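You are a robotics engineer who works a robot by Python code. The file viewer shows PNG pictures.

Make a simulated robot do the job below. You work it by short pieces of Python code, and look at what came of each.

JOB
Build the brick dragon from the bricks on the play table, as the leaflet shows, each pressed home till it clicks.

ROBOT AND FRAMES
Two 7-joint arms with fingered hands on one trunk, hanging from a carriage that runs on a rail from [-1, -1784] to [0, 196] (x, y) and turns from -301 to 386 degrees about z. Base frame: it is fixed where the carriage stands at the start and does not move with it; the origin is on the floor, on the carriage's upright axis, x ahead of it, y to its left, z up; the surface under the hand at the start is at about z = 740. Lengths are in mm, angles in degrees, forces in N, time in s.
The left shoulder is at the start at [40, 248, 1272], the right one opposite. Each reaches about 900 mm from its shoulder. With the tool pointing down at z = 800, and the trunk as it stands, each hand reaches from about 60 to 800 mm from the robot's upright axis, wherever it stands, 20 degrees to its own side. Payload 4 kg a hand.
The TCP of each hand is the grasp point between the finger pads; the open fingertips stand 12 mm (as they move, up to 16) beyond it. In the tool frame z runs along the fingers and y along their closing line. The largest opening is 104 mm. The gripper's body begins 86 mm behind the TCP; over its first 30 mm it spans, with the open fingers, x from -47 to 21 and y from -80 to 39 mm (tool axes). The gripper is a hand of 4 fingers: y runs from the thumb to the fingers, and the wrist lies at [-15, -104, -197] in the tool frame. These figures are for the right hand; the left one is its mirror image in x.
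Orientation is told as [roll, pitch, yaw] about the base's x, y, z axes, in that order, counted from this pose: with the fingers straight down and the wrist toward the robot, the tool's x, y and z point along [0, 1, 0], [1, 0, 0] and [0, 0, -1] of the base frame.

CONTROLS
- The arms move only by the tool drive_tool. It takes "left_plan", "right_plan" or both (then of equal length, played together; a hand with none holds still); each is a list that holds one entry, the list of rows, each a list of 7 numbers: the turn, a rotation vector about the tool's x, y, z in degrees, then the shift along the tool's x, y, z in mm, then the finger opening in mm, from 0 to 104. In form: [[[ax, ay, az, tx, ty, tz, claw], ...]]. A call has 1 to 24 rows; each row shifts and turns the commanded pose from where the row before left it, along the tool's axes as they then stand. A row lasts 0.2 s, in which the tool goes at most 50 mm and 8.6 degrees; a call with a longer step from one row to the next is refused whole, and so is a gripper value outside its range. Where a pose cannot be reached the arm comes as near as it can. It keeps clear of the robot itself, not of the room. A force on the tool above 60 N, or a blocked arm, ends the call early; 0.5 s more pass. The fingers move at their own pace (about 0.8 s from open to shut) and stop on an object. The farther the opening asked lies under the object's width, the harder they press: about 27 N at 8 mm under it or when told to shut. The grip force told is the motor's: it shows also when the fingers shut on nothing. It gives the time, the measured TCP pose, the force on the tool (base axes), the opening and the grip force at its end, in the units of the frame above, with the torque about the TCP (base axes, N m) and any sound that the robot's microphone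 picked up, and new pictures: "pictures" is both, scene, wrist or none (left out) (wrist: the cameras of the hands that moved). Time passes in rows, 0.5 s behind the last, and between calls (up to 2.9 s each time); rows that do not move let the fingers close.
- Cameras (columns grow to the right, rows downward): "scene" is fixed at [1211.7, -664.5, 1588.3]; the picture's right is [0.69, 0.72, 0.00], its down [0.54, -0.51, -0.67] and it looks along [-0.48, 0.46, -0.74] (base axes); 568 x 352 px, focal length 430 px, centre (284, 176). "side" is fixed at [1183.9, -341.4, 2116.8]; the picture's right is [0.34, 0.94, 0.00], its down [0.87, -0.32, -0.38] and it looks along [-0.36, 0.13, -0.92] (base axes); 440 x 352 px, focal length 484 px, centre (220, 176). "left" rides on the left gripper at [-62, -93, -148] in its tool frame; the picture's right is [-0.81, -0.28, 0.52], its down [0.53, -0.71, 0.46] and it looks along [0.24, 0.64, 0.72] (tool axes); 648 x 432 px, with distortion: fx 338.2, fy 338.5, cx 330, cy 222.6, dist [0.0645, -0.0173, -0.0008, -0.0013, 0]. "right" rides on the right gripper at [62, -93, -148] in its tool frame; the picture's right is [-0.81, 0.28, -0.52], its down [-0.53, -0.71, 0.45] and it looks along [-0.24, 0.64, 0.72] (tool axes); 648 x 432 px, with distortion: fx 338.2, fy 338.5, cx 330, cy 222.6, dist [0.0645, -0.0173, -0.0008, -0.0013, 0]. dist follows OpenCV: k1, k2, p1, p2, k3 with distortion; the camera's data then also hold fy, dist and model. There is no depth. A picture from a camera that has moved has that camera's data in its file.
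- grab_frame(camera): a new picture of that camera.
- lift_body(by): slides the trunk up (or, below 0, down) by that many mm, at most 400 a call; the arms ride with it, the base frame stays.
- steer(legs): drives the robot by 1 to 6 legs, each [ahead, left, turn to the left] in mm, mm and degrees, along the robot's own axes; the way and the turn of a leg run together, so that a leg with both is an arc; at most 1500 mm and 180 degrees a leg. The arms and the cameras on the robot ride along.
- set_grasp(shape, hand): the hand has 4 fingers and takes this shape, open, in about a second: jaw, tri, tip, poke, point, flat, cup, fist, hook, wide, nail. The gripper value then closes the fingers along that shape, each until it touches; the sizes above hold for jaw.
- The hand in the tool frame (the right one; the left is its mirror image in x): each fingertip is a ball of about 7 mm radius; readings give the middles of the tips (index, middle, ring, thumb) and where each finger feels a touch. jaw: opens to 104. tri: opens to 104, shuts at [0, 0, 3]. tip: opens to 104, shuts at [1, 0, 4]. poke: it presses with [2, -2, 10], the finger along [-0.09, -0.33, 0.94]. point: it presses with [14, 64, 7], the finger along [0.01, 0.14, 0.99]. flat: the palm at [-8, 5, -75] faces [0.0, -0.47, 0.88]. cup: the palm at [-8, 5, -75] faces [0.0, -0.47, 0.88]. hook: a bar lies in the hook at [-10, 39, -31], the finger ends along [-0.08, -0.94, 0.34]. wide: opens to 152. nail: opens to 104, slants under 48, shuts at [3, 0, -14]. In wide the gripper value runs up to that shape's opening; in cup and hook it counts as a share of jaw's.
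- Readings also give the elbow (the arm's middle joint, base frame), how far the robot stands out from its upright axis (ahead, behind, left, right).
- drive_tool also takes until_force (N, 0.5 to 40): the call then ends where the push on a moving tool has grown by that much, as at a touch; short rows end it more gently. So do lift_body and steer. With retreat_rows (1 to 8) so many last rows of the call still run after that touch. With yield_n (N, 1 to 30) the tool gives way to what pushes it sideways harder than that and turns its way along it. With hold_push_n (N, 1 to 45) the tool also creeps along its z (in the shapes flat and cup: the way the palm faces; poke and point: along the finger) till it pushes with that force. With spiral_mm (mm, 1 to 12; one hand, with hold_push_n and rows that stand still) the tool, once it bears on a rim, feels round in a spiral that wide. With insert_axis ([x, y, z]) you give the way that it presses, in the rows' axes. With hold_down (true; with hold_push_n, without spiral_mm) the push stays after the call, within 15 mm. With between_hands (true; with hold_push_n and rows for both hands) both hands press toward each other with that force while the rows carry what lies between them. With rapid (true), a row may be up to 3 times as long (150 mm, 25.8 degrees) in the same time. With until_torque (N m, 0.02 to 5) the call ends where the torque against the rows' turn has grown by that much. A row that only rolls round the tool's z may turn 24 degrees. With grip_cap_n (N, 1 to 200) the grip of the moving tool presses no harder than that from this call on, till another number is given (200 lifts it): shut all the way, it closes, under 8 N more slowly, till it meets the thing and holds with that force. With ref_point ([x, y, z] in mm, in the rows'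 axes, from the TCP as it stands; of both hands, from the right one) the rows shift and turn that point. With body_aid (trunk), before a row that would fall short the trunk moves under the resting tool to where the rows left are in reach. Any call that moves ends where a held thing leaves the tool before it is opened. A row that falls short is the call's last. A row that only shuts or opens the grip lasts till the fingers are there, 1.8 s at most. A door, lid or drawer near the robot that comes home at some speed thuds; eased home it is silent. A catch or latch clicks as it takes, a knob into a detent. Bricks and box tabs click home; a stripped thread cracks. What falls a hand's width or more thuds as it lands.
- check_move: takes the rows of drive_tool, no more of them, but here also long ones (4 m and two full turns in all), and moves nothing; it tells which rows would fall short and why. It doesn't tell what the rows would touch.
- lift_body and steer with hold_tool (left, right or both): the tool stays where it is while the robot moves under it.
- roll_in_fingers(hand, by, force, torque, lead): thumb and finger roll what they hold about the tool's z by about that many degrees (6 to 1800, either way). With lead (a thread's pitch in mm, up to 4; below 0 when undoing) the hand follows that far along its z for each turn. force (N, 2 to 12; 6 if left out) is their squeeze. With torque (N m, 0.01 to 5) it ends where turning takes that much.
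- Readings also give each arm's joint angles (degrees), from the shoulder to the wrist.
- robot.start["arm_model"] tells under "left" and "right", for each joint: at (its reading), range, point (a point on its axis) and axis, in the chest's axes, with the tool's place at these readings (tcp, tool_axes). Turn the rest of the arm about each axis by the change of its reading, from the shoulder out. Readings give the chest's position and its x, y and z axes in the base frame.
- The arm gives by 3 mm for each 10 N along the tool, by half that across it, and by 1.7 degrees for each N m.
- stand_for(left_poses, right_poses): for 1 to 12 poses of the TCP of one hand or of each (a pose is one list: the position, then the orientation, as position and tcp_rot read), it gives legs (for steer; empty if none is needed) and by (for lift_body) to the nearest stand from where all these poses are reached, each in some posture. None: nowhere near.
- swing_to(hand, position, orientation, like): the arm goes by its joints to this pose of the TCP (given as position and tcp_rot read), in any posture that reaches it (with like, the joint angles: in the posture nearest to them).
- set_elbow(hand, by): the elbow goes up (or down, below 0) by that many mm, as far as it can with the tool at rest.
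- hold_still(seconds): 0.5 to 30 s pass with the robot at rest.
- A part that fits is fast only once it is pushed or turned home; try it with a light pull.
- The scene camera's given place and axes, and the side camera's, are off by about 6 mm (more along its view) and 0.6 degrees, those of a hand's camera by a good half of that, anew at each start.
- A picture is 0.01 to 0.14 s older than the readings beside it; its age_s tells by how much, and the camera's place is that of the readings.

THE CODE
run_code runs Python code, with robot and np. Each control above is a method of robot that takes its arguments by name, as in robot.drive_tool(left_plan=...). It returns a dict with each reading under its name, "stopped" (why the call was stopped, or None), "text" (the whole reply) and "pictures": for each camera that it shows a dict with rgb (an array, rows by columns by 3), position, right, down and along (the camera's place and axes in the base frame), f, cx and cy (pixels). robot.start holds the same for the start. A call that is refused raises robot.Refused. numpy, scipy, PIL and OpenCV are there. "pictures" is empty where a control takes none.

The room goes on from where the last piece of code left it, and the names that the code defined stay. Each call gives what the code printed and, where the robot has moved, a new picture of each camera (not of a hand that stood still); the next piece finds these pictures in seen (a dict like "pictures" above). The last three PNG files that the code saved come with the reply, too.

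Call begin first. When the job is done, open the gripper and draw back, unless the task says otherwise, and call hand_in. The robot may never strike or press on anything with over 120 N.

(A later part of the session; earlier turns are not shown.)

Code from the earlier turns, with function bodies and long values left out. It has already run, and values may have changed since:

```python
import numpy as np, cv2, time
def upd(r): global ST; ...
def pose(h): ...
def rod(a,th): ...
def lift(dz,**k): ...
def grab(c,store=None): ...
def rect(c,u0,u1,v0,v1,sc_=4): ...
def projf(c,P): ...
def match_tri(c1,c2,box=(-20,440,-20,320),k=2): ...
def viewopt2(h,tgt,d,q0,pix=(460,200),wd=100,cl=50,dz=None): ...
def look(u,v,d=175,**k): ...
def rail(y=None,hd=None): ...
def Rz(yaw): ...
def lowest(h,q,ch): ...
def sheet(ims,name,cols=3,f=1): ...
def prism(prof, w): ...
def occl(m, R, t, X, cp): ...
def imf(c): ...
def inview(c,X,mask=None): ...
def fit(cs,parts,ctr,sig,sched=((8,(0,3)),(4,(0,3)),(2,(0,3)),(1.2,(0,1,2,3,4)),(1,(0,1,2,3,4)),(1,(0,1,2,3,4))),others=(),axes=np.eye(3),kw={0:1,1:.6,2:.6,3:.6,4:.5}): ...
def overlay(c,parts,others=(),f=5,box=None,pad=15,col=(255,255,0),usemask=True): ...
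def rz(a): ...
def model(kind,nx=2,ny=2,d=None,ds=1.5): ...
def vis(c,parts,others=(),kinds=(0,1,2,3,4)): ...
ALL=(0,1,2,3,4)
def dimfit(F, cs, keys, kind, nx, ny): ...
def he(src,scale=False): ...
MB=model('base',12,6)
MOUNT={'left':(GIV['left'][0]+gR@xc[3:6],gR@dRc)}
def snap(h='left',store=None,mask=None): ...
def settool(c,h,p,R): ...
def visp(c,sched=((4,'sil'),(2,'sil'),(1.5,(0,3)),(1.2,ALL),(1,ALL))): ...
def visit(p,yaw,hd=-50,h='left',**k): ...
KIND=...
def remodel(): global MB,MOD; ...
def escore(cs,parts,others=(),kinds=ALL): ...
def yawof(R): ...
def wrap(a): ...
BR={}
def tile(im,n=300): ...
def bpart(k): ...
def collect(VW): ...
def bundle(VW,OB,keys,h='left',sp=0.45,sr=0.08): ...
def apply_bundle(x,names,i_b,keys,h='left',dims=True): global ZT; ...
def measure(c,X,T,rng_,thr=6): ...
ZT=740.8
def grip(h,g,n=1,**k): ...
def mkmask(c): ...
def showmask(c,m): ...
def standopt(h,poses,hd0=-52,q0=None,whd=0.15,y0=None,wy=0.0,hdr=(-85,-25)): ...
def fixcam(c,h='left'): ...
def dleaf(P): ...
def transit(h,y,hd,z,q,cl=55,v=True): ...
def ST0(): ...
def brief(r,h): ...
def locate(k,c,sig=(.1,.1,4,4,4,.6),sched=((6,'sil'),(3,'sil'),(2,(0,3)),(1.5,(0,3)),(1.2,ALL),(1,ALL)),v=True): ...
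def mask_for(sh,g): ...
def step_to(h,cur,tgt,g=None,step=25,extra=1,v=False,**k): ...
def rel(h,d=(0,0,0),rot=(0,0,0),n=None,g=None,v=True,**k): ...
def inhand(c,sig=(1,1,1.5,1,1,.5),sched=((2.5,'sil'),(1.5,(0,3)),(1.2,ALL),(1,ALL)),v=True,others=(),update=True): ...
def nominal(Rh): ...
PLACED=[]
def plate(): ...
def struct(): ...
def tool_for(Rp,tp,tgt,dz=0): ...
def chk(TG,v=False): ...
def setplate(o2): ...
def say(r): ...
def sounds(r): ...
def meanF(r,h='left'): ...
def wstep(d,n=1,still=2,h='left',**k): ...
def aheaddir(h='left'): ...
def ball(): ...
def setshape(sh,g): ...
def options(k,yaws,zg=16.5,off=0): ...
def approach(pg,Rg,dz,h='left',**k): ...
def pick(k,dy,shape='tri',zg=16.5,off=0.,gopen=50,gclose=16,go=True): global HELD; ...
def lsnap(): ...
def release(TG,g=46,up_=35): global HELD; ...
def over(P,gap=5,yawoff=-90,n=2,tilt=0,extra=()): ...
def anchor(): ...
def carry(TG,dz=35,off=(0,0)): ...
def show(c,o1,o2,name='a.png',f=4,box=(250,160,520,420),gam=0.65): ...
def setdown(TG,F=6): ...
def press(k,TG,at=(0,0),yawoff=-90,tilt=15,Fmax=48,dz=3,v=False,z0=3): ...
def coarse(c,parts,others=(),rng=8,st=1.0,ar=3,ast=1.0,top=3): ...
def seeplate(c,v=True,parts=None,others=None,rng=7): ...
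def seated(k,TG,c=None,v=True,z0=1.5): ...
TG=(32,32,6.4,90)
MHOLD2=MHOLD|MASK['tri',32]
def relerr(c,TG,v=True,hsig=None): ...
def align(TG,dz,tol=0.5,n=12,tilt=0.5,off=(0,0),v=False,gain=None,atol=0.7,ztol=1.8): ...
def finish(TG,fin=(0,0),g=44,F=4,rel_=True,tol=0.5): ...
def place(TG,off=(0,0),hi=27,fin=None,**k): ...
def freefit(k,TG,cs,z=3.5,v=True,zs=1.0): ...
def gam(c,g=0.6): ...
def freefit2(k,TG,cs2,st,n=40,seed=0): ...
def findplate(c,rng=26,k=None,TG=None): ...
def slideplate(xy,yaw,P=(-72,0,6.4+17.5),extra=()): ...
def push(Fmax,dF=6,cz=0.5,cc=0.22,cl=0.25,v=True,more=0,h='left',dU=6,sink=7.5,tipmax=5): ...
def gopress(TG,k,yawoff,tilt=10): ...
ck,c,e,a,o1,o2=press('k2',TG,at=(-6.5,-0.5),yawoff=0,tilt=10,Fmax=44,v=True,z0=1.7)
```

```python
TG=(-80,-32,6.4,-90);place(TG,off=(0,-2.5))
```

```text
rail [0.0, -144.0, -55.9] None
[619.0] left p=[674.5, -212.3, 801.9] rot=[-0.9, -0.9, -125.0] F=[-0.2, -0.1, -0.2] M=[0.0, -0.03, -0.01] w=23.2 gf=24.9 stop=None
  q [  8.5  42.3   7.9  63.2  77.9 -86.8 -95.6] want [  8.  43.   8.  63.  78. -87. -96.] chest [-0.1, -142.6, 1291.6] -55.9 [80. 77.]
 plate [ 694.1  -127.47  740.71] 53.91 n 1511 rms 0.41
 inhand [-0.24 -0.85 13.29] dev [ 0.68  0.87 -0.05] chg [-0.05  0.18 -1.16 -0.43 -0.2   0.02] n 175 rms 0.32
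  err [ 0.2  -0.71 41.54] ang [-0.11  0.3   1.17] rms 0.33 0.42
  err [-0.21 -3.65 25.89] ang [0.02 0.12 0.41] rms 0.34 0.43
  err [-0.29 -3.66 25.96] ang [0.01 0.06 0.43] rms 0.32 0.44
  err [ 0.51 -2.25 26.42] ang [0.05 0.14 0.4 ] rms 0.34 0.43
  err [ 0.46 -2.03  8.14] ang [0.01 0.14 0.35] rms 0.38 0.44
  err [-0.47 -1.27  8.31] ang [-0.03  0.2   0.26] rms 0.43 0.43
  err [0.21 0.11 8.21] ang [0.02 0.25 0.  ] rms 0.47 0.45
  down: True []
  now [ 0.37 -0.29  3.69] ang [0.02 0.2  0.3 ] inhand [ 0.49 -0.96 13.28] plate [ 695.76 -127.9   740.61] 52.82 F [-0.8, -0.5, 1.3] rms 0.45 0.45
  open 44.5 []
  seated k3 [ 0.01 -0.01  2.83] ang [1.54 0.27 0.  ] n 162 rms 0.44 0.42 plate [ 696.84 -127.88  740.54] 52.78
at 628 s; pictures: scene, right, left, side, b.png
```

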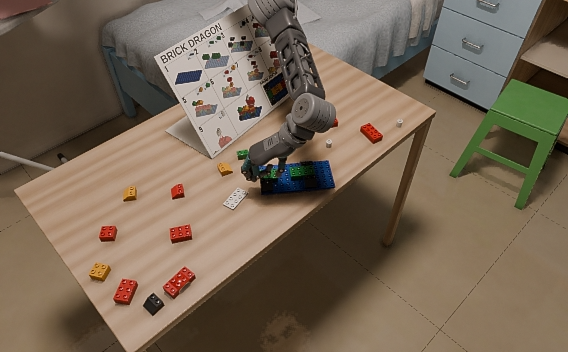

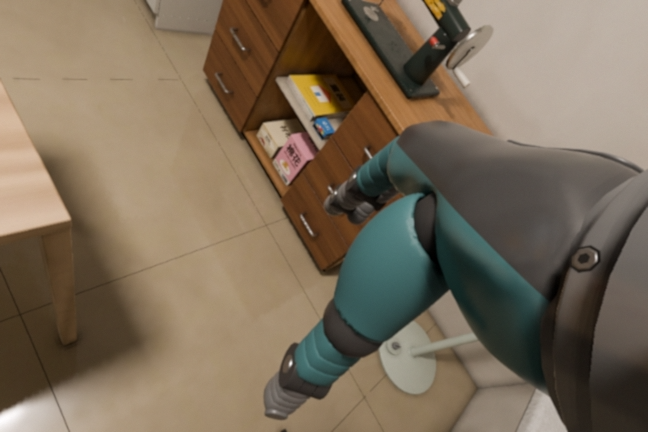

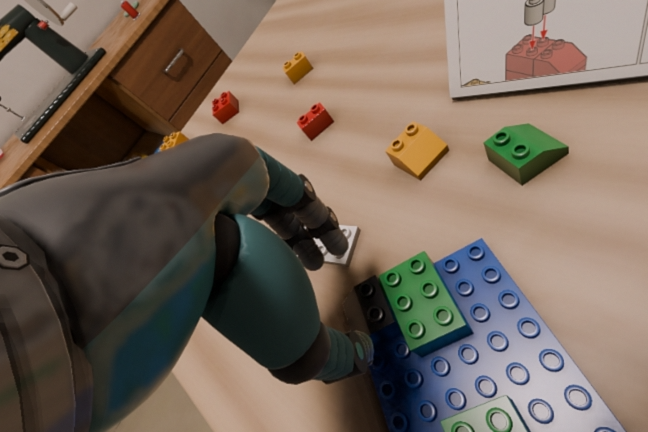

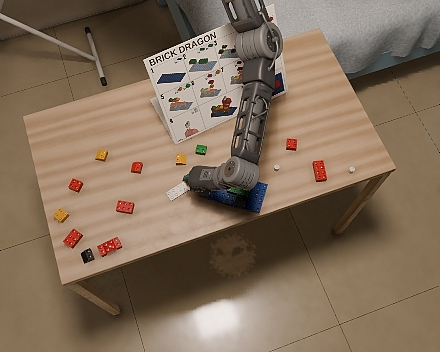

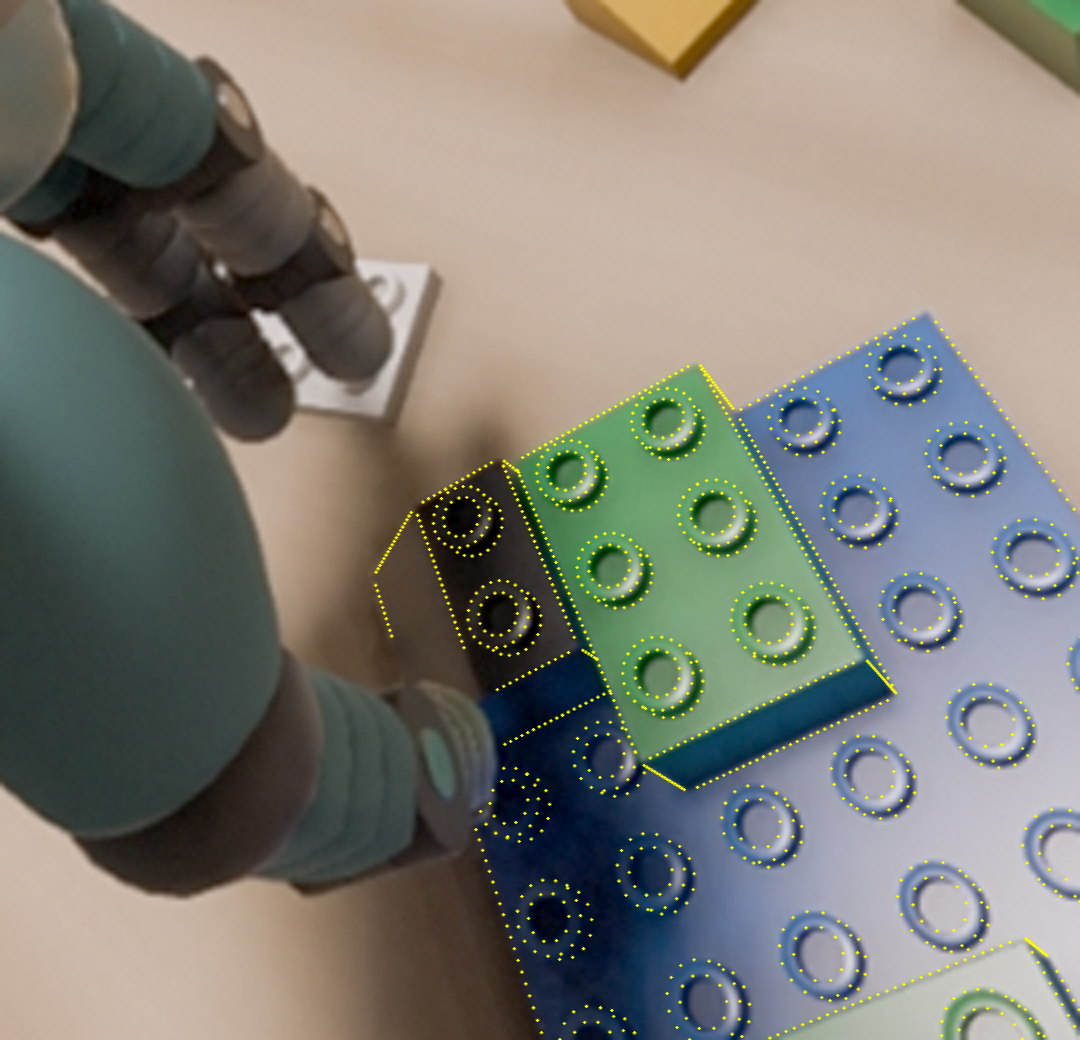

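```python
ck,c,e,a,o1,o2=press('k3',TG,at=(-5.5,0),yawoff=180,tilt=5,Fmax=46,v=True);show(c,o1,o2,'c.png')
```

```text
ball [-0.43 -0.63 11.63] rms 0.43 clear [86. 64.]
   F [0.17 0.63 0.19] moved [ 0.1  1.3 -1.8] tip [-2.9, -0.4, 2.6] [] 
   F [-0.21  0.96  2.46] moved [ 1.4  1.8 -2.6] tip [-1.5, -0.3, 2.1] [] 
   F [-0.34  0.48  6.55] moved [ 0.1  2.  -3.5] tip [-1.5, -0.3, 2.1] [] 
   F [-0.11  0.89  8.78] moved [-0.3  1.3 -5.4] tip [-2.6, -1.1, 3.1] [] 
   F [ 0.92  1.05 12.17] moved [ 0.   2.6 -6.9] tip [-1.7, -1.6, 2.8] [] 
   F [ 1.61  0.34 13.73] moved [ 1.   2.9 -7.6] tip [-1.1, 0.7, 3.5] [] 
   F [1.74 1.86 9.53] moved [ 1.5  3.3 -7.5] tip [-1.1, 0.7, 3.5] [] 
   F [1.5  1.65 6.14] moved [ 1.2  2.5 -7.3] tip [-1.1, 0.7, 3.5] [] 
   F [ 0.24 -0.04  0.86] moved [ 1.6  1.6 -6. ] tip [-2.5, -0.8, 1.6] [] 
  push: peak [ 1.61  0.34 13.73] moved [ 1.   2.9 -7.6] end [ 1.6  1.6 -6. ] heard [] moved/stop
  seated k3 [ 0.   -0.01  0.57] ang [-1.46 -0.1  -0.17] n 192 rms 0.4 0.41 plate [ 695.31 -128.32  740.59] 52.4
at 645 s; pictures: scene, right, left, side, c.png
```

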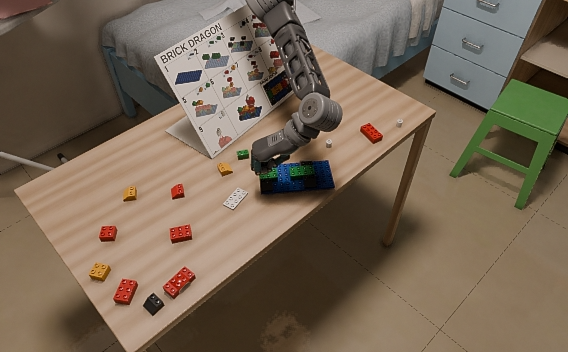

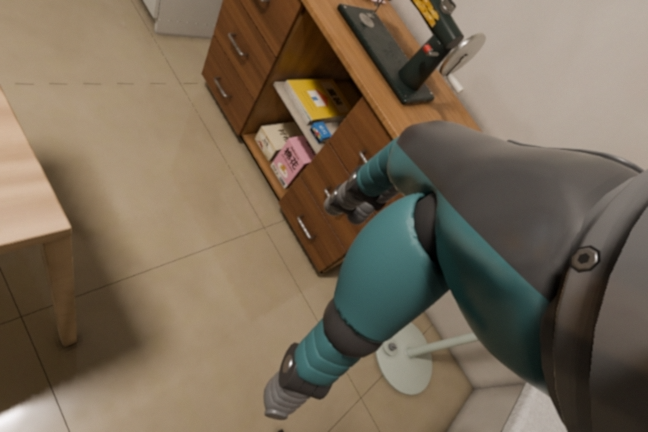

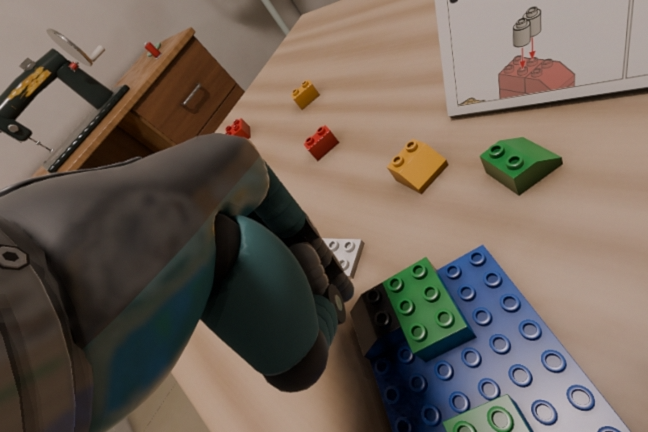

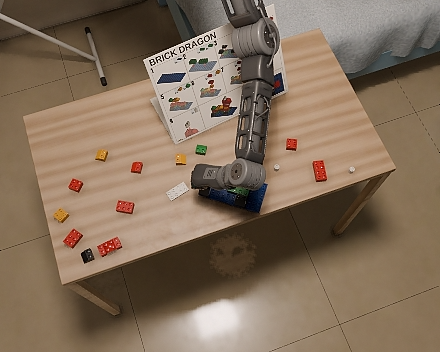

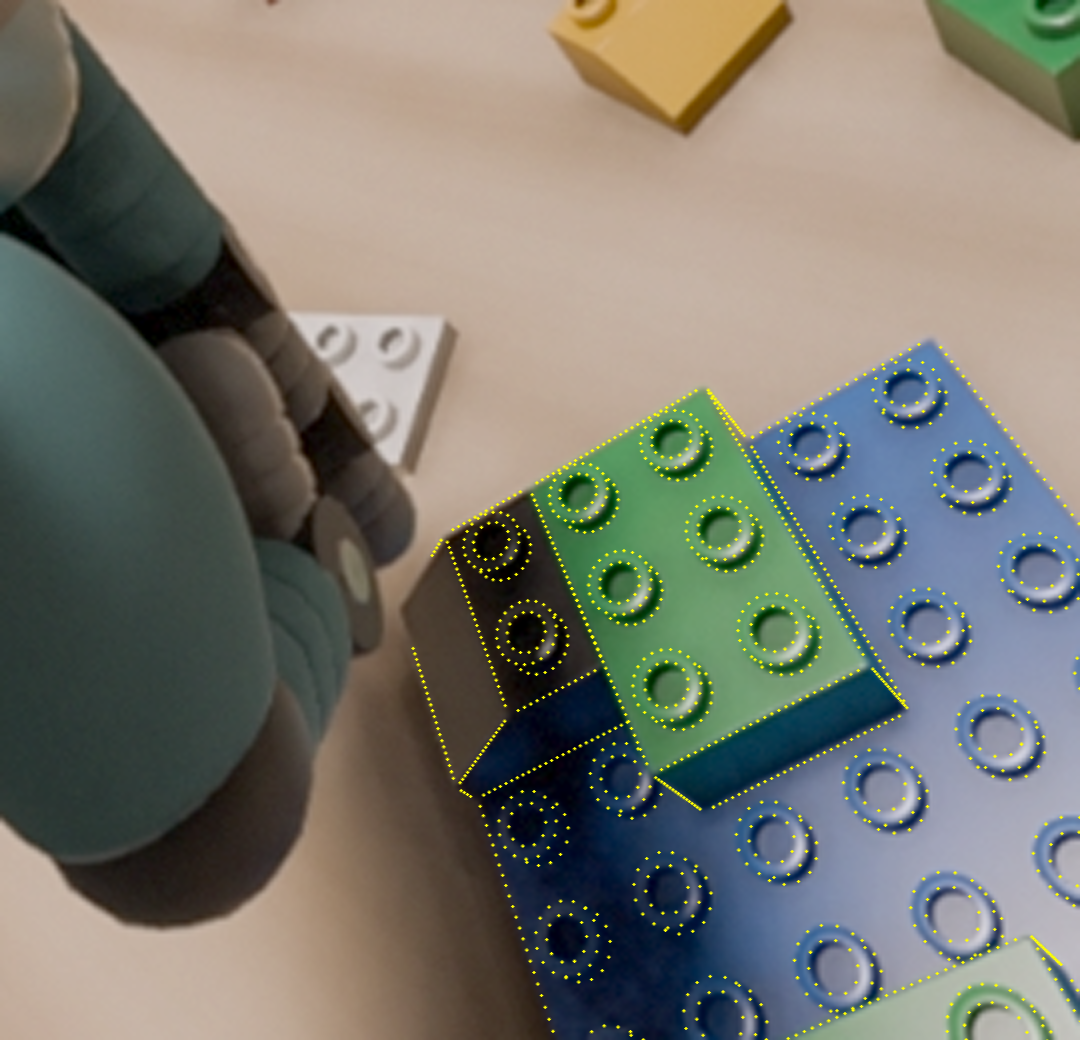

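```python
import inspect
def push(Fmax,dF=6,cz=0.5,cc=0.22,cl=0.25,v=True,more=0,h='left',dU=6,sink=7.5,tipmax=5):
    u,_=aheaddir(h);r=wstep((0,0,0));F=meanF(r);tot=np.zeros(3);clicked=False;p0=pose(h)[0];top=0;heard=[];Fp=F;tip0=np.array(r[h+'_fingertips'][0]);why='';touched=False
    def one(dFz):
        d=np.array([0,0,-cz*dFz])-u*cc*dFz*(1 if F[2]>4 else 0.4);d[:2]+=cl*F[:2]*(0.8 if F[2]>2 else 0)
        if F[2]<1.5 and dFz>0:d[:2]=0;d[2]=-1.5
        r=wstep(d,n=1);sn=sounds(r);heard.extend(sn)
        if v:print('   F',meanF(r),'moved',pose(h)[0]-p0,'tip',r[h+'_fingertips'][0],sn,r['stopped'] or '')
        return r,d,sn
    for i in range(24):
        r,d,sn=one(min(dF,Fmax-F[2]));tot+=d;F=meanF(r)
        if not touched and F[2]>1.5:touched=True;p0=pose(h)[0]
        if F[2]>Fp[2]:Fp=F
        if any('click' in x for x in sn):clicked=True
        if clicked:
            if more<=0:break
            more-=1
        mv=pose(h)[0]-p0
        if np.linalg.norm(np.array(r[h+'_fingertips'][0])-tip0)>tipmax:why='finger deflects';break
        if r['stopped'] or tot[2]<-45 or np.linalg.norm(mv[:2])>6 or -mv[2]>sink:why='moved/stop';break
        if F[2]>Fmax-2:
            top+=1
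            if top>=2:why='at max';break
    mv=pose(h)[0]-p0
    for i in range(14):
        if F[2]<1.5:break
        r,d,sn=one(-min(dU,F[2]+1));F=meanF(r)
    print('  push: peak',Fp,'moved',mv,'end',pose(h)[0]-p0,'heard',heard,why)
    return any('click' in x for x in heard)
ck,c,e,a,o1,o2=press('k3',TG,at=(-5.5,0),yawoff=180,tilt=5,Fmax=46,v=True,z0=0.5);show(c,o1,o2,'c.png')
```

```text
ball [-0.16 -0.13 11.7 ] rms 0.46 clear [101.  62.]
   F [1.43 0.36 4.58] moved [ 0.2 -0.9 -2. ] tip [-2.1, -0.7, 2.9] [] 
   F [1.15 0.71 9.84] moved [ 0.2 -1.   0.7] tip [-1.2, -1.8, 2.5] [] 
   F [ 0.8   0.71 16.09] moved [ 0.4 -0.7  0.5] tip [-2.4, 0.0, 2.1] [] 
   F [ 0.56  0.23 21.71] moved [ 0.2 -0.1  0.4] tip [-2.4, 0.0, 2.1] ['heard: click'] 
   F [ 2.37  0.59 15.04] moved [ 1.2  1.  -1.1] tip [-2.3, 1.1, 3.3] [] 
   F [ 1.62  0.97 11.18] moved [ 1.3  0.9 -1. ] tip [-2.2, 2.3, 3.2] [] 
   F [0.72 0.9  4.28] moved [ 1.4  0.5 -0.8] tip [-2.0, 2.7, 3.7] [] 
   F [0.03 0.11 0.93] moved [0.5 0.3 0.3] tip [-2.7, 4.2, 3.5] [] 
  push: peak [ 0.56  0.23 21.71] moved [ 0.2 -0.1  0.4] end [0.5 0.3 0.3] heard ['heard: click'] 
  seated k3 [ 0.01 -0.01  0.56] ang [-0.62  0.23 -0.15] n 205 rms 0.52 0.42 plate [ 692.92 -127.04  740.8 ] 51.93
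at 658 s; pictures: scene, right, side, c.png
```

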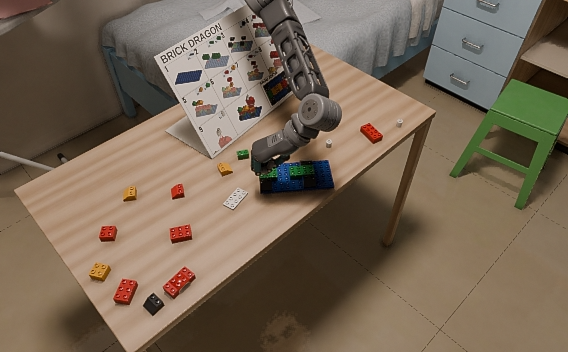

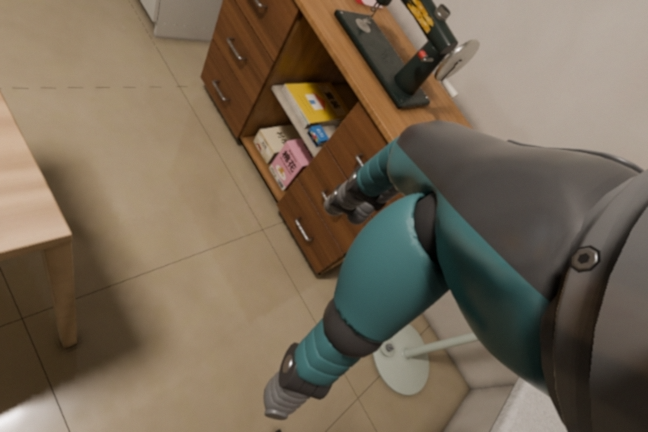

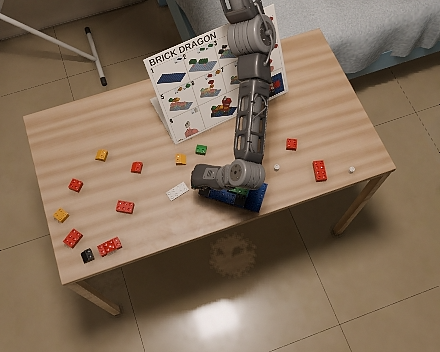

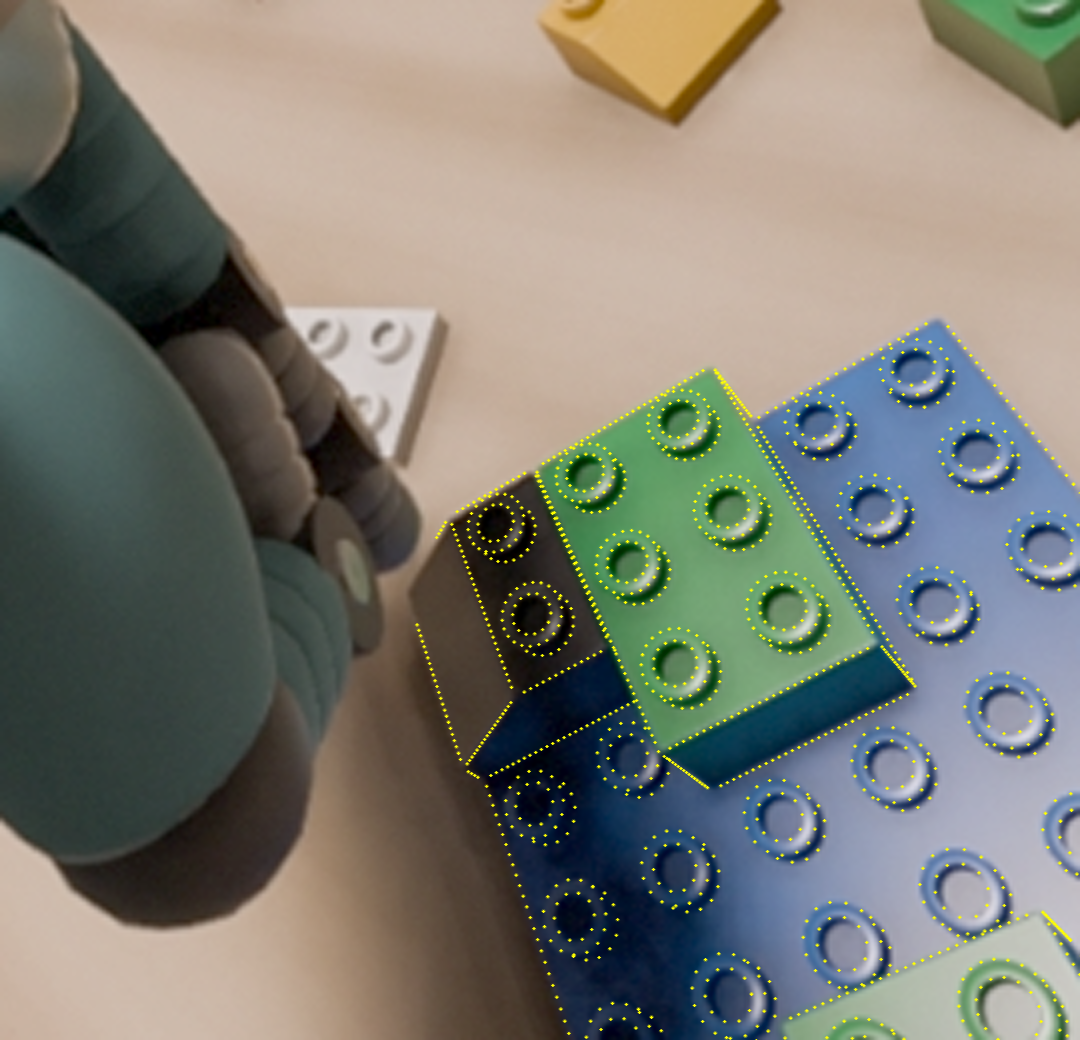

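```python
pick('k1',90,zg=13,off=-0.3,gopen=46)
TG=(-80,32,6.4,90);place(TG,off=(0,2.5))
```

```text
rail [1.9, -492.6, -51.6] None
[669.0] left p=[746.8, -594.0, 801.7] rot=[-0.1, 0.0, 6.2] F=[-0.1, 0.5, 0.5] M=[0.03, 0.02, 0.01] w=0.1 gf=0.0 stop=None
  q [ 13.5  38.3 -16.8  74.6   5.4 -65.6  71.6] want [ 14.  39. -19.  75.   6. -66.  73.] chest [-0.7, -494.4, 1320.9] -51.6 [55. 75.]
k1 [ 746.95 -592.27  740.74] -84.4 x [ 0.01 -0.   -0.77  0.07  2.56  0.01] n 152 rms 0.27 in tool [ 0.88  0.06 60.06]
   to go [0.41 0.84 6.14] rms 0.44
   to go [-0.11  0.25  6.01] rms 0.45
k1 [ 745.67 -593.75  740.73] -83.79 x [ 0.01 -0.01 -0.03 -0.17  0.25 -0.01] n 113 rms 0.45 in tool [ 0.38  0.81 13.24]
  [676.7] z=754.4 F=[-0.5, 0.4, -0.3] M=[-0.01, -0.02, -0.01] w=23.7 gf=26.5 touch=[[-7.6, 15.9, 4.2], [8.9, 16.2, 2.8], None, [-0.1, -15.1, 3.0]] []
 inhand [ 1.    1.29 13.25] dev [ 0.07  0.19 -0.44] chg [ 0.02  0.15 -0.02  0.59  0.48  0.01] n 75 rms 0.52
  [677.8] z=788.7 F=[-0.6, 0.4, -0.4] M=[-0.01, 0.02, 0.0] w=23.7 gf=25.6 touch=[[-7.9, 16.7, 4.1], [9.2, 15.6, 4.0], None, [0.9, -15.4, 3.2]] []
 inhand [ 0.93  1.03 13.29] dev [ 0.43  0.64 -0.24] chg [ 0.36  0.45  0.2  -0.15 -0.2   0.04] n 99 rms 0.42
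rail [0.3, -22.9, -51.5] None
[689.7] left p=[616.8, -167.2, 802.0] rot=[-0.7, -0.2, -128.4] F=[-0.4, -0.2, 0.4] M=[-0.03, 0.0, 0.0] w=23.4 gf=24.7 stop=None
  q [ 16.5  36.   -6.2  69.2  73.7 -84.1 -87.5] want [ 17.  36.  -6.  69.  74. -84. -88.] chest [1.0, -25.8, 1289.9] -51.5 [71. 75.]
 plate [ 692.91 -127.19  741.35] 51.87 n 619 rms 0.35
 inhand [ 0.5   0.19 13.37] dev [ 0.53  0.76 -0.08] chg [ 0.1   0.12  0.16 -0.45 -0.83  0.08] n 112 rms 0.25
  err [ 1.15  4.04 40.08] ang [-0.08 -0.24 -0.29] rms 0.25 0.36
  err [-0.41  3.09 27.17] ang [ 0.01 -0.24 -0.42] rms 0.26 0.4
  err [-0.41  2.39  8.21] ang [-0.05 -0.26 -1.57] rms 0.27 0.38
  err [-0.78  1.13  8.04] ang [-0.15 -0.13 -0.24] rms 0.23 0.38
  err [0.17 1.6  8.09] ang [-0.28 -0.23  0.38] rms 0.24 0.44
  err [1.16 0.43 8.11] ang [-0.14 -0.22  0.41] rms 0.21 0.36
  err [1.05 0.54 8.05] ang [-0.14 -0.24  0.47] rms 0.22 0.36
  err [-0.47 -0.49  8.13] ang [-0.08 -0.23  0.48] rms 0.21 0.39
  err [-0.54 -0.32  8.2 ] ang [ 0.01 -0.16 -0.08] rms 0.2 0.38
  down: True []
  now [-0.73 -0.58  1.88] ang [ 0.09 -0.1   0.28] inhand [ 0.01  0.39 13.35] plate [ 692.2  -127.2   741.02] 52.25 F [0.5, 0.3, -0.2] rms 0.21 0.38
  open 44.2 []
  seated k1 [ 0.   -0.02  3.04] ang [ 0.9  -0.03  0.15] n 166 rms 0.32 0.41 plate [ 692.74 -126.23  739.89] 52.27
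at 700 s; pictures: scene, right, left, side, a.png, b.png
```

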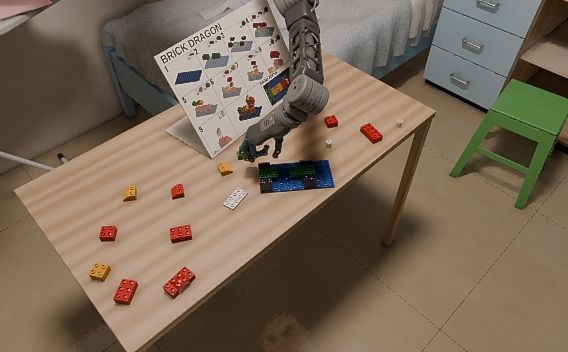

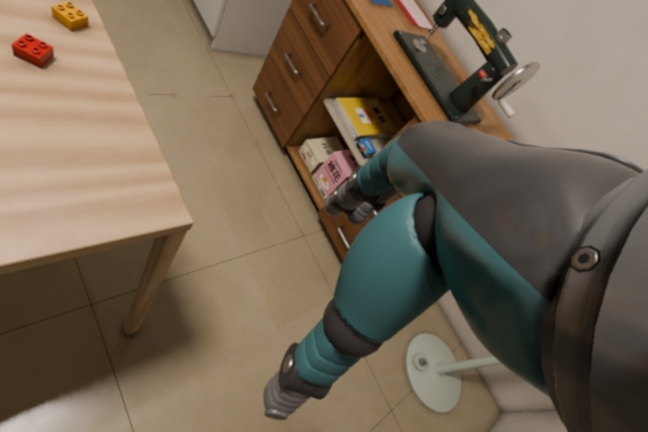

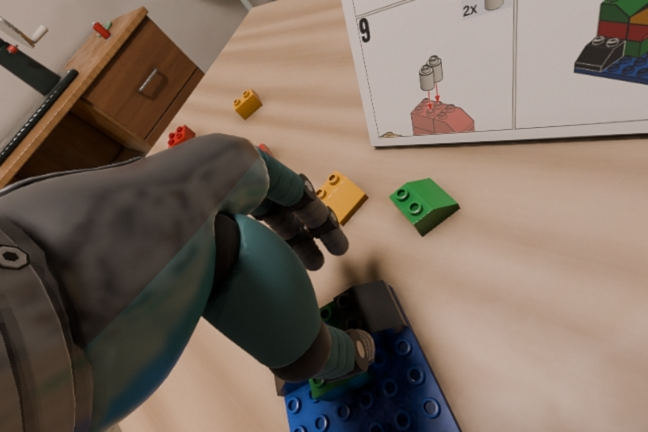

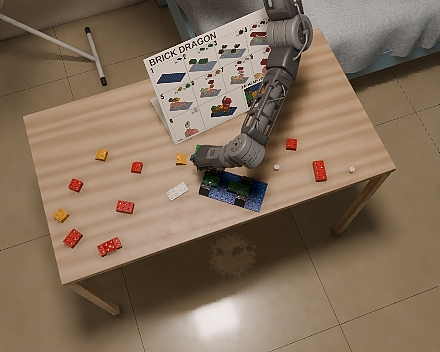

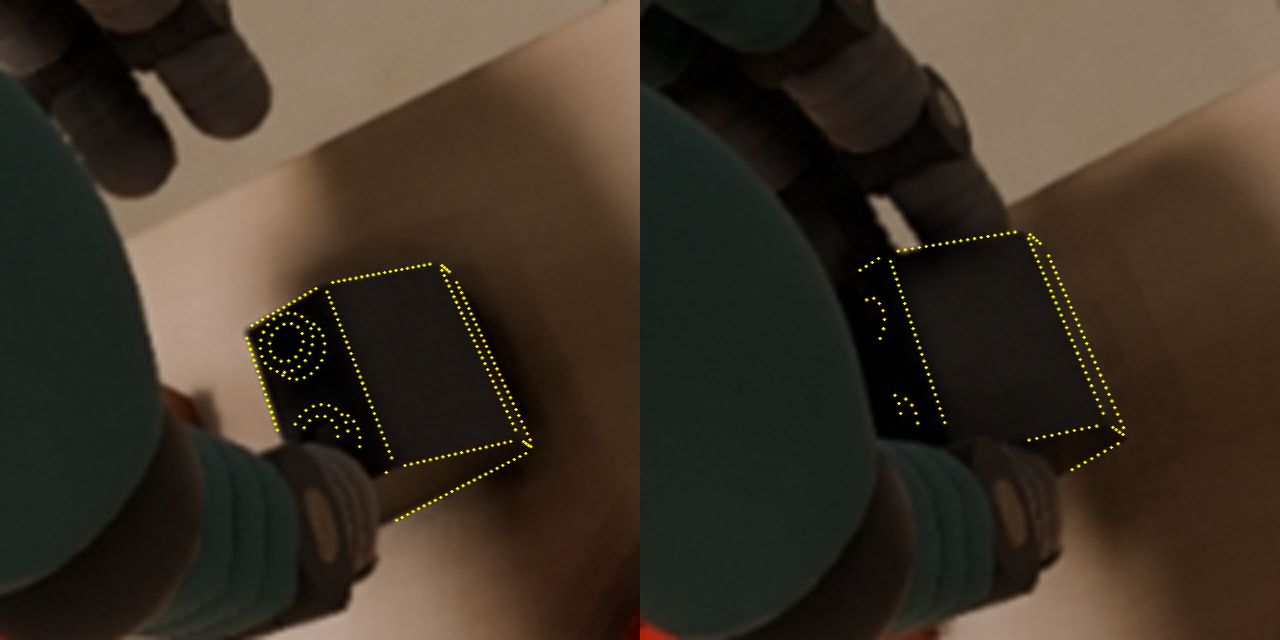

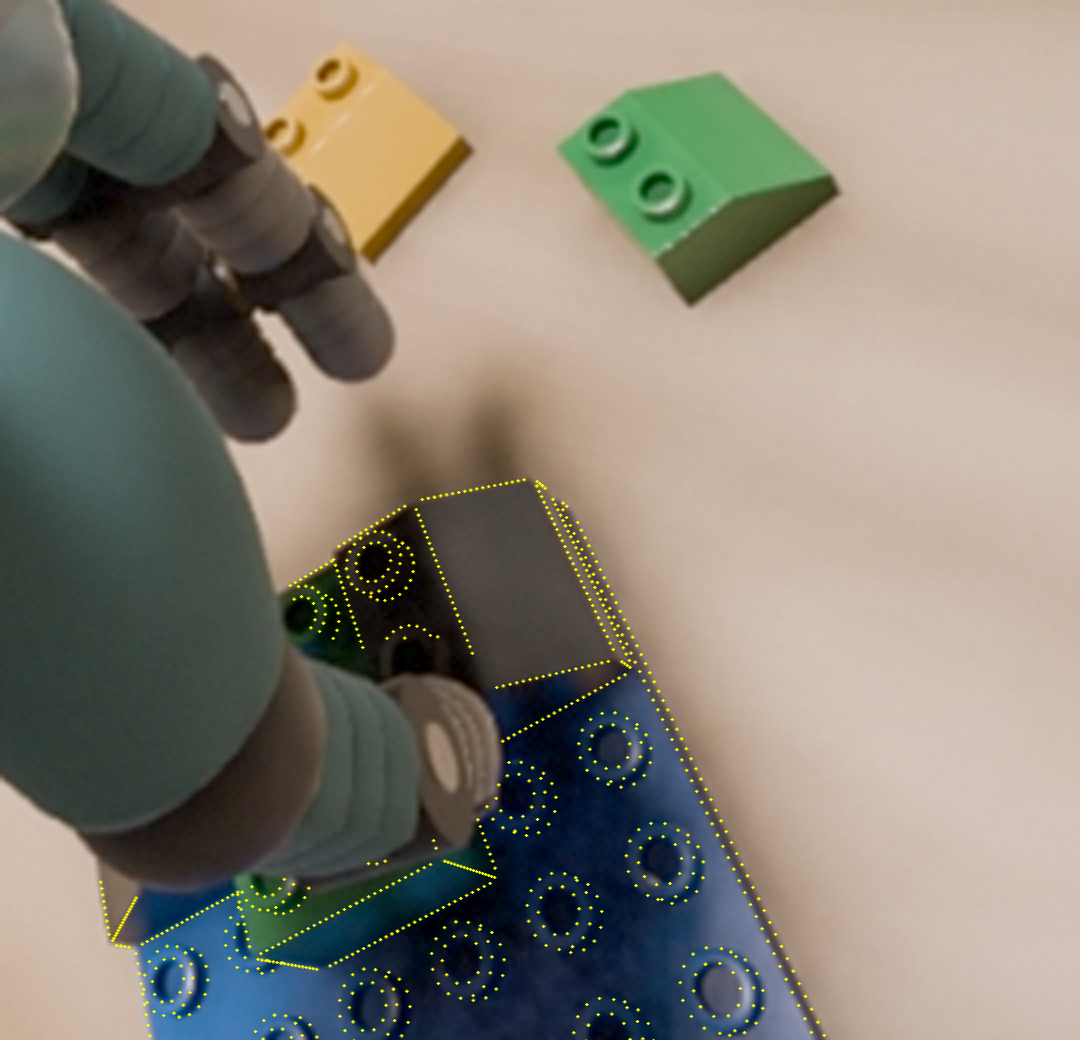

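```python
ck,c,e,a,o1,o2=press('k1',TG,at=(-5.5,0),yawoff=180,tilt=5,Fmax=46,v=True);show(c,o1,o2,'c.png');print([p[0] for p in PLACED])
```

```text
ball [ 0.12  0.15 11.86] rms 0.41 clear [74. 63.]
   F [-0.22  1.86  4.99] moved [ 1.5 -1.2 -0.1] tip [-2.0, 1.4, 2.8] [] 
   F [-0.64  0.67  9.2 ] moved [ 0.   0.  -0.5] tip [-2.0, 1.4, 2.8] [] 
   F [-0.71  0.56 11.77] moved [-0.5  0.5 -2.9] tip [-3.0, 0.2, 2.8] [] 
   F [ 0.25 -0.95 14.89] moved [-2.1  0.3 -2.9] tip [-2.0, 0.7, 3.3] [] 
   F [-0.62  0.16 20.76] moved [-2.5  0.4 -3.3] tip [-2.1, -0.4, 3.2] ['heard: click'] 
   F [-0.07 -0.09 13.1 ] moved [-1.5  2.  -3.6] tip [-2.7, 1.1, 2.9] [] 
   F [ 0.98 -0.22  8.67] moved [-0.3  1.4 -3.6] tip [-2.7, 1.1, 2.9] [] 
   F [ 0.25 -0.17  3.12] moved [-2.5  2.  -2.5] tip [-2.7, 1.1, 2.9] [] 
   F [0.18 0.08 0.53] moved [-1.8  2.3 -2.8] tip [-1.9, 2.0, 2.4] [] 
  push: peak [-0.62  0.16 20.76] moved [-2.5  0.4 -3.3] end [-1.8  2.3 -2.8] heard ['heard: click'] 
  seated k1 [-0.    0.    0.18] ang [-0.27 -0.24  0.1 ] n 190 rms 0.31 0.35 plate [ 691.06 -130.28  741.26] 53.02
['g24', 'g23', 'k4', 'k2', 'k3', 'k1']
at 714 s; pictures: scene, right, left, side, c.png
```

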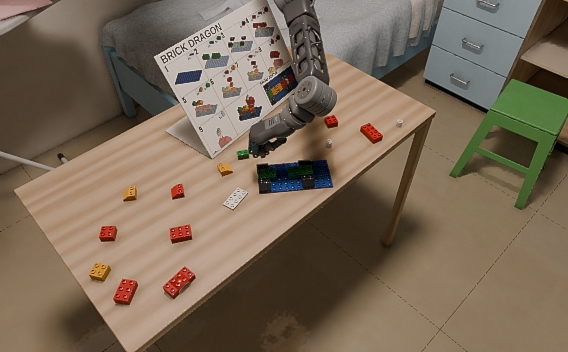

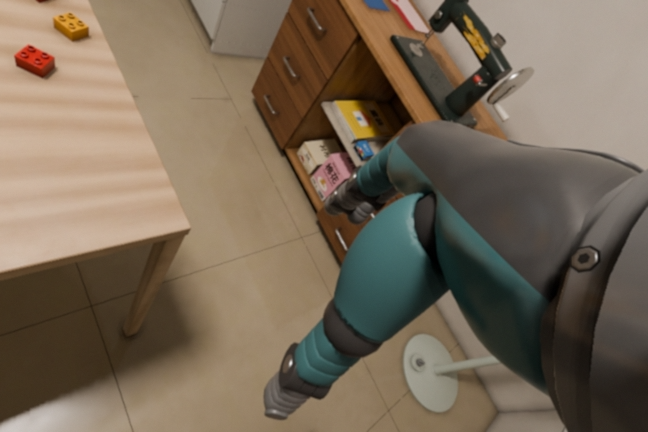

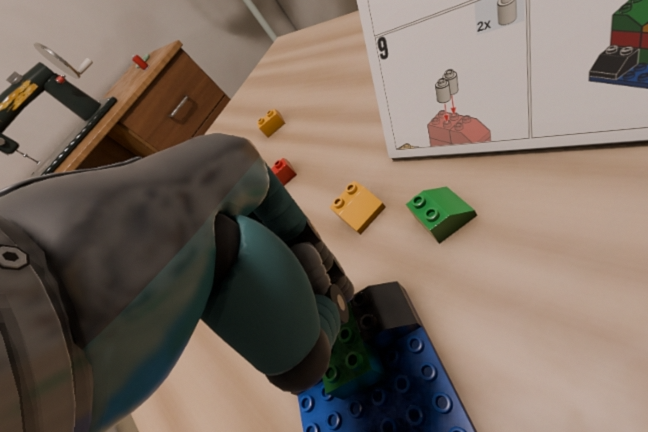

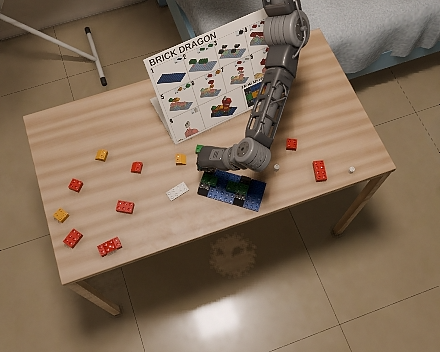

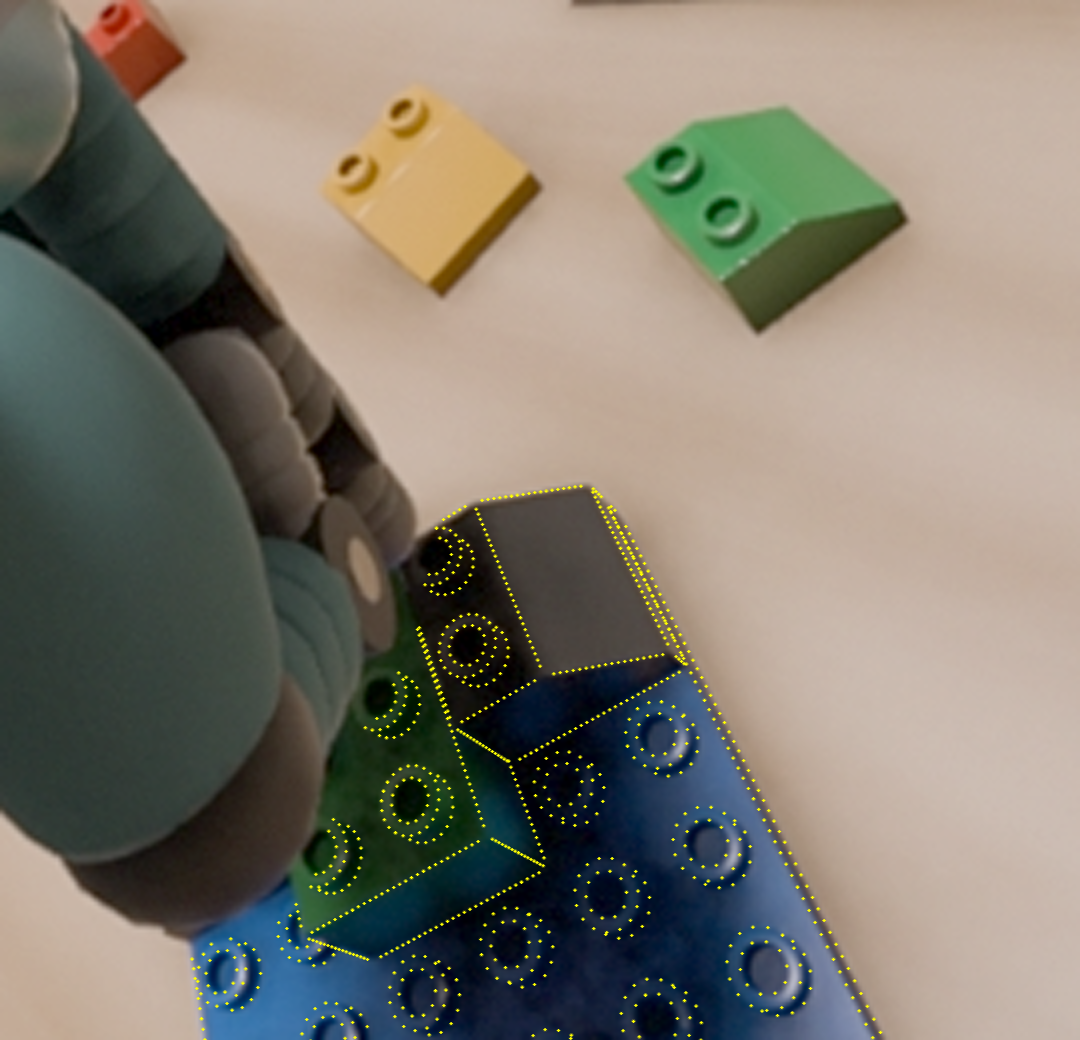

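```python
def camview(aim,yawoff,tilt=0,dist=230,pix=(470,260)):
    Rp,tp=plate();Rt=Rz(yawof(Rp)+yawoff)@rod([1,0,0],np.radians(-tilt));rd=np.array([(pix[0]-330)/338,(pix[1]-222)/338,1]);rd/=np.linalg.norm(rd)
    cp=tp+Rp@np.array(aim,float)-Rt@MOUNT['left'][1]@rd*dist;pt=cp-Rt@MOUNT['left'][0];return pt,Rt
def toplate(c):
    o2=seeplate(c,v=False);_,R,t=o2['parts'][0];c2=dict(c);settool(c2,'left',R.T@(c['tp']-t),R.T@c['tR']);c2['rms']=o2['rms'];return c2
def pstruct(): return [(MB,np.eye(3),np.zeros(3))]+[(MOD[kk],R,t) for kk,R,t in PLACED]
def audit(cs2):
    for k,R,t in PLACED:
        st=[p for p in pstruct() if p[0] is not MOD[k]]
        o=fit(cs2,[(MOD[k],R,t)],t,(3,3,.001 if KIND[k][0]=='round' else 1,1,1,2),sched=((1.5,(0,3)),(1.2,ALL),(1,ALL),(1,ALL)),others=st);print(f"  {k:5s} shift",o['x'][3:],'lean',o['x'][:3],'n',o['n'],'rms',round(o['rms'],2))
lift(30);INS=[]
for aim,yo,ti in(((-10,0,15),-150,0),((-10,0,15),-90,10),((-10,0,15),-10,0)):
    pt,Rt=camview(aim,yo,ti,dist=250);print(pt);approach(pt,Rt,0);INS.append(toplate(lsnap()));print(INS[-1]['rms'])
audit(INS)
sheet([gam(c,.8)['rgb'][100:,300:] for c in INS],'a.png',3,1.7)
```

```text
[ 753.91 -132.61  834.44]
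rail [-1.6, -40.4, -55.8] None
[720.9] left p=[753.4, -131.5, 835.5] rot=[0.1, 0.2, -97.0] F=[-0.3, 0.0, 0.2] M=[0.01, 0.03, -0.03] w=0.2 gf=0.0 stop=None
  q [ 15.3  42.1  11.3  58.9  70.9 -75.8 -74.5] want [ 15.  42.  11.  59.  71. -76. -74.] chest [-0.7, -40.0, 1291.1] -55.8 [101. 109.]
0.4106553817965749
[703.83 -67.7  830.82]
rail [0.2, 187.7, -50.6] None
[729.7] left p=[704.2, -67.4, 832.3] rot=[0.0, -10.0, -37.0] F=[0.0, -0.1, 0.4] M=[-0.02, 0.03, 0.0] w=0.2 gf=0.0 stop=None
  q [ 19.3  30.2 -22.1  71.7   8.9 -40.4  35.9] want [ 20.  31. -23.  72.   9. -40.  37.] chest [-0.3, 186.0, 1341.1] -50.6 [145. 104.]
0.3635656991809981
[628.65 -98.33 834.44]
rail [0.9, -204.3, -50.7] None
[739.8] left p=[628.8, -98.7, 834.9] rot=[0.0, -0.1, 42.9] F=[0.5, -0.4, -0.3] M=[0.01, 0.01, 0.01] w=0.2 gf=0.0 stop=None
  q [ -8.   34.8 -15.5  68.3  -3.7 -64.8 114.3] want [ -7.  36. -18.  68.  -2. -65. 116.] chest [-0.8, -205.6, 1524.1] -50.7 [131. 111.]
0.44739203325635873
  g24   shift [ 0.06  0.06 -0.11] lean [ 0.28 -0.09  0.  ] n 1822 rms 0.33
  g23   shift [-0.05  0.14 -0.11] lean [ 0.47  0.02 -0.09] n 1479 rms 0.42
  k4    shift [ 0.06 -0.02  0.37] lean [-1.34 -0.5   0.14] n 748 rms 0.38
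  k2    shift [0.1  0.08 0.2 ] lean [ 1.05 -0.35  0.09] n 861 rms 0.45
  k3    shift [-0.   -0.19  0.16] lean [-1.51 -0.18  0.11] n 685 rms 0.44
  k1    shift [0.01 0.03 0.37] lean [1.07 0.1  0.18] n 771 rms 0.47
at 740 s; pictures: scene, right, left, side, a.png
```

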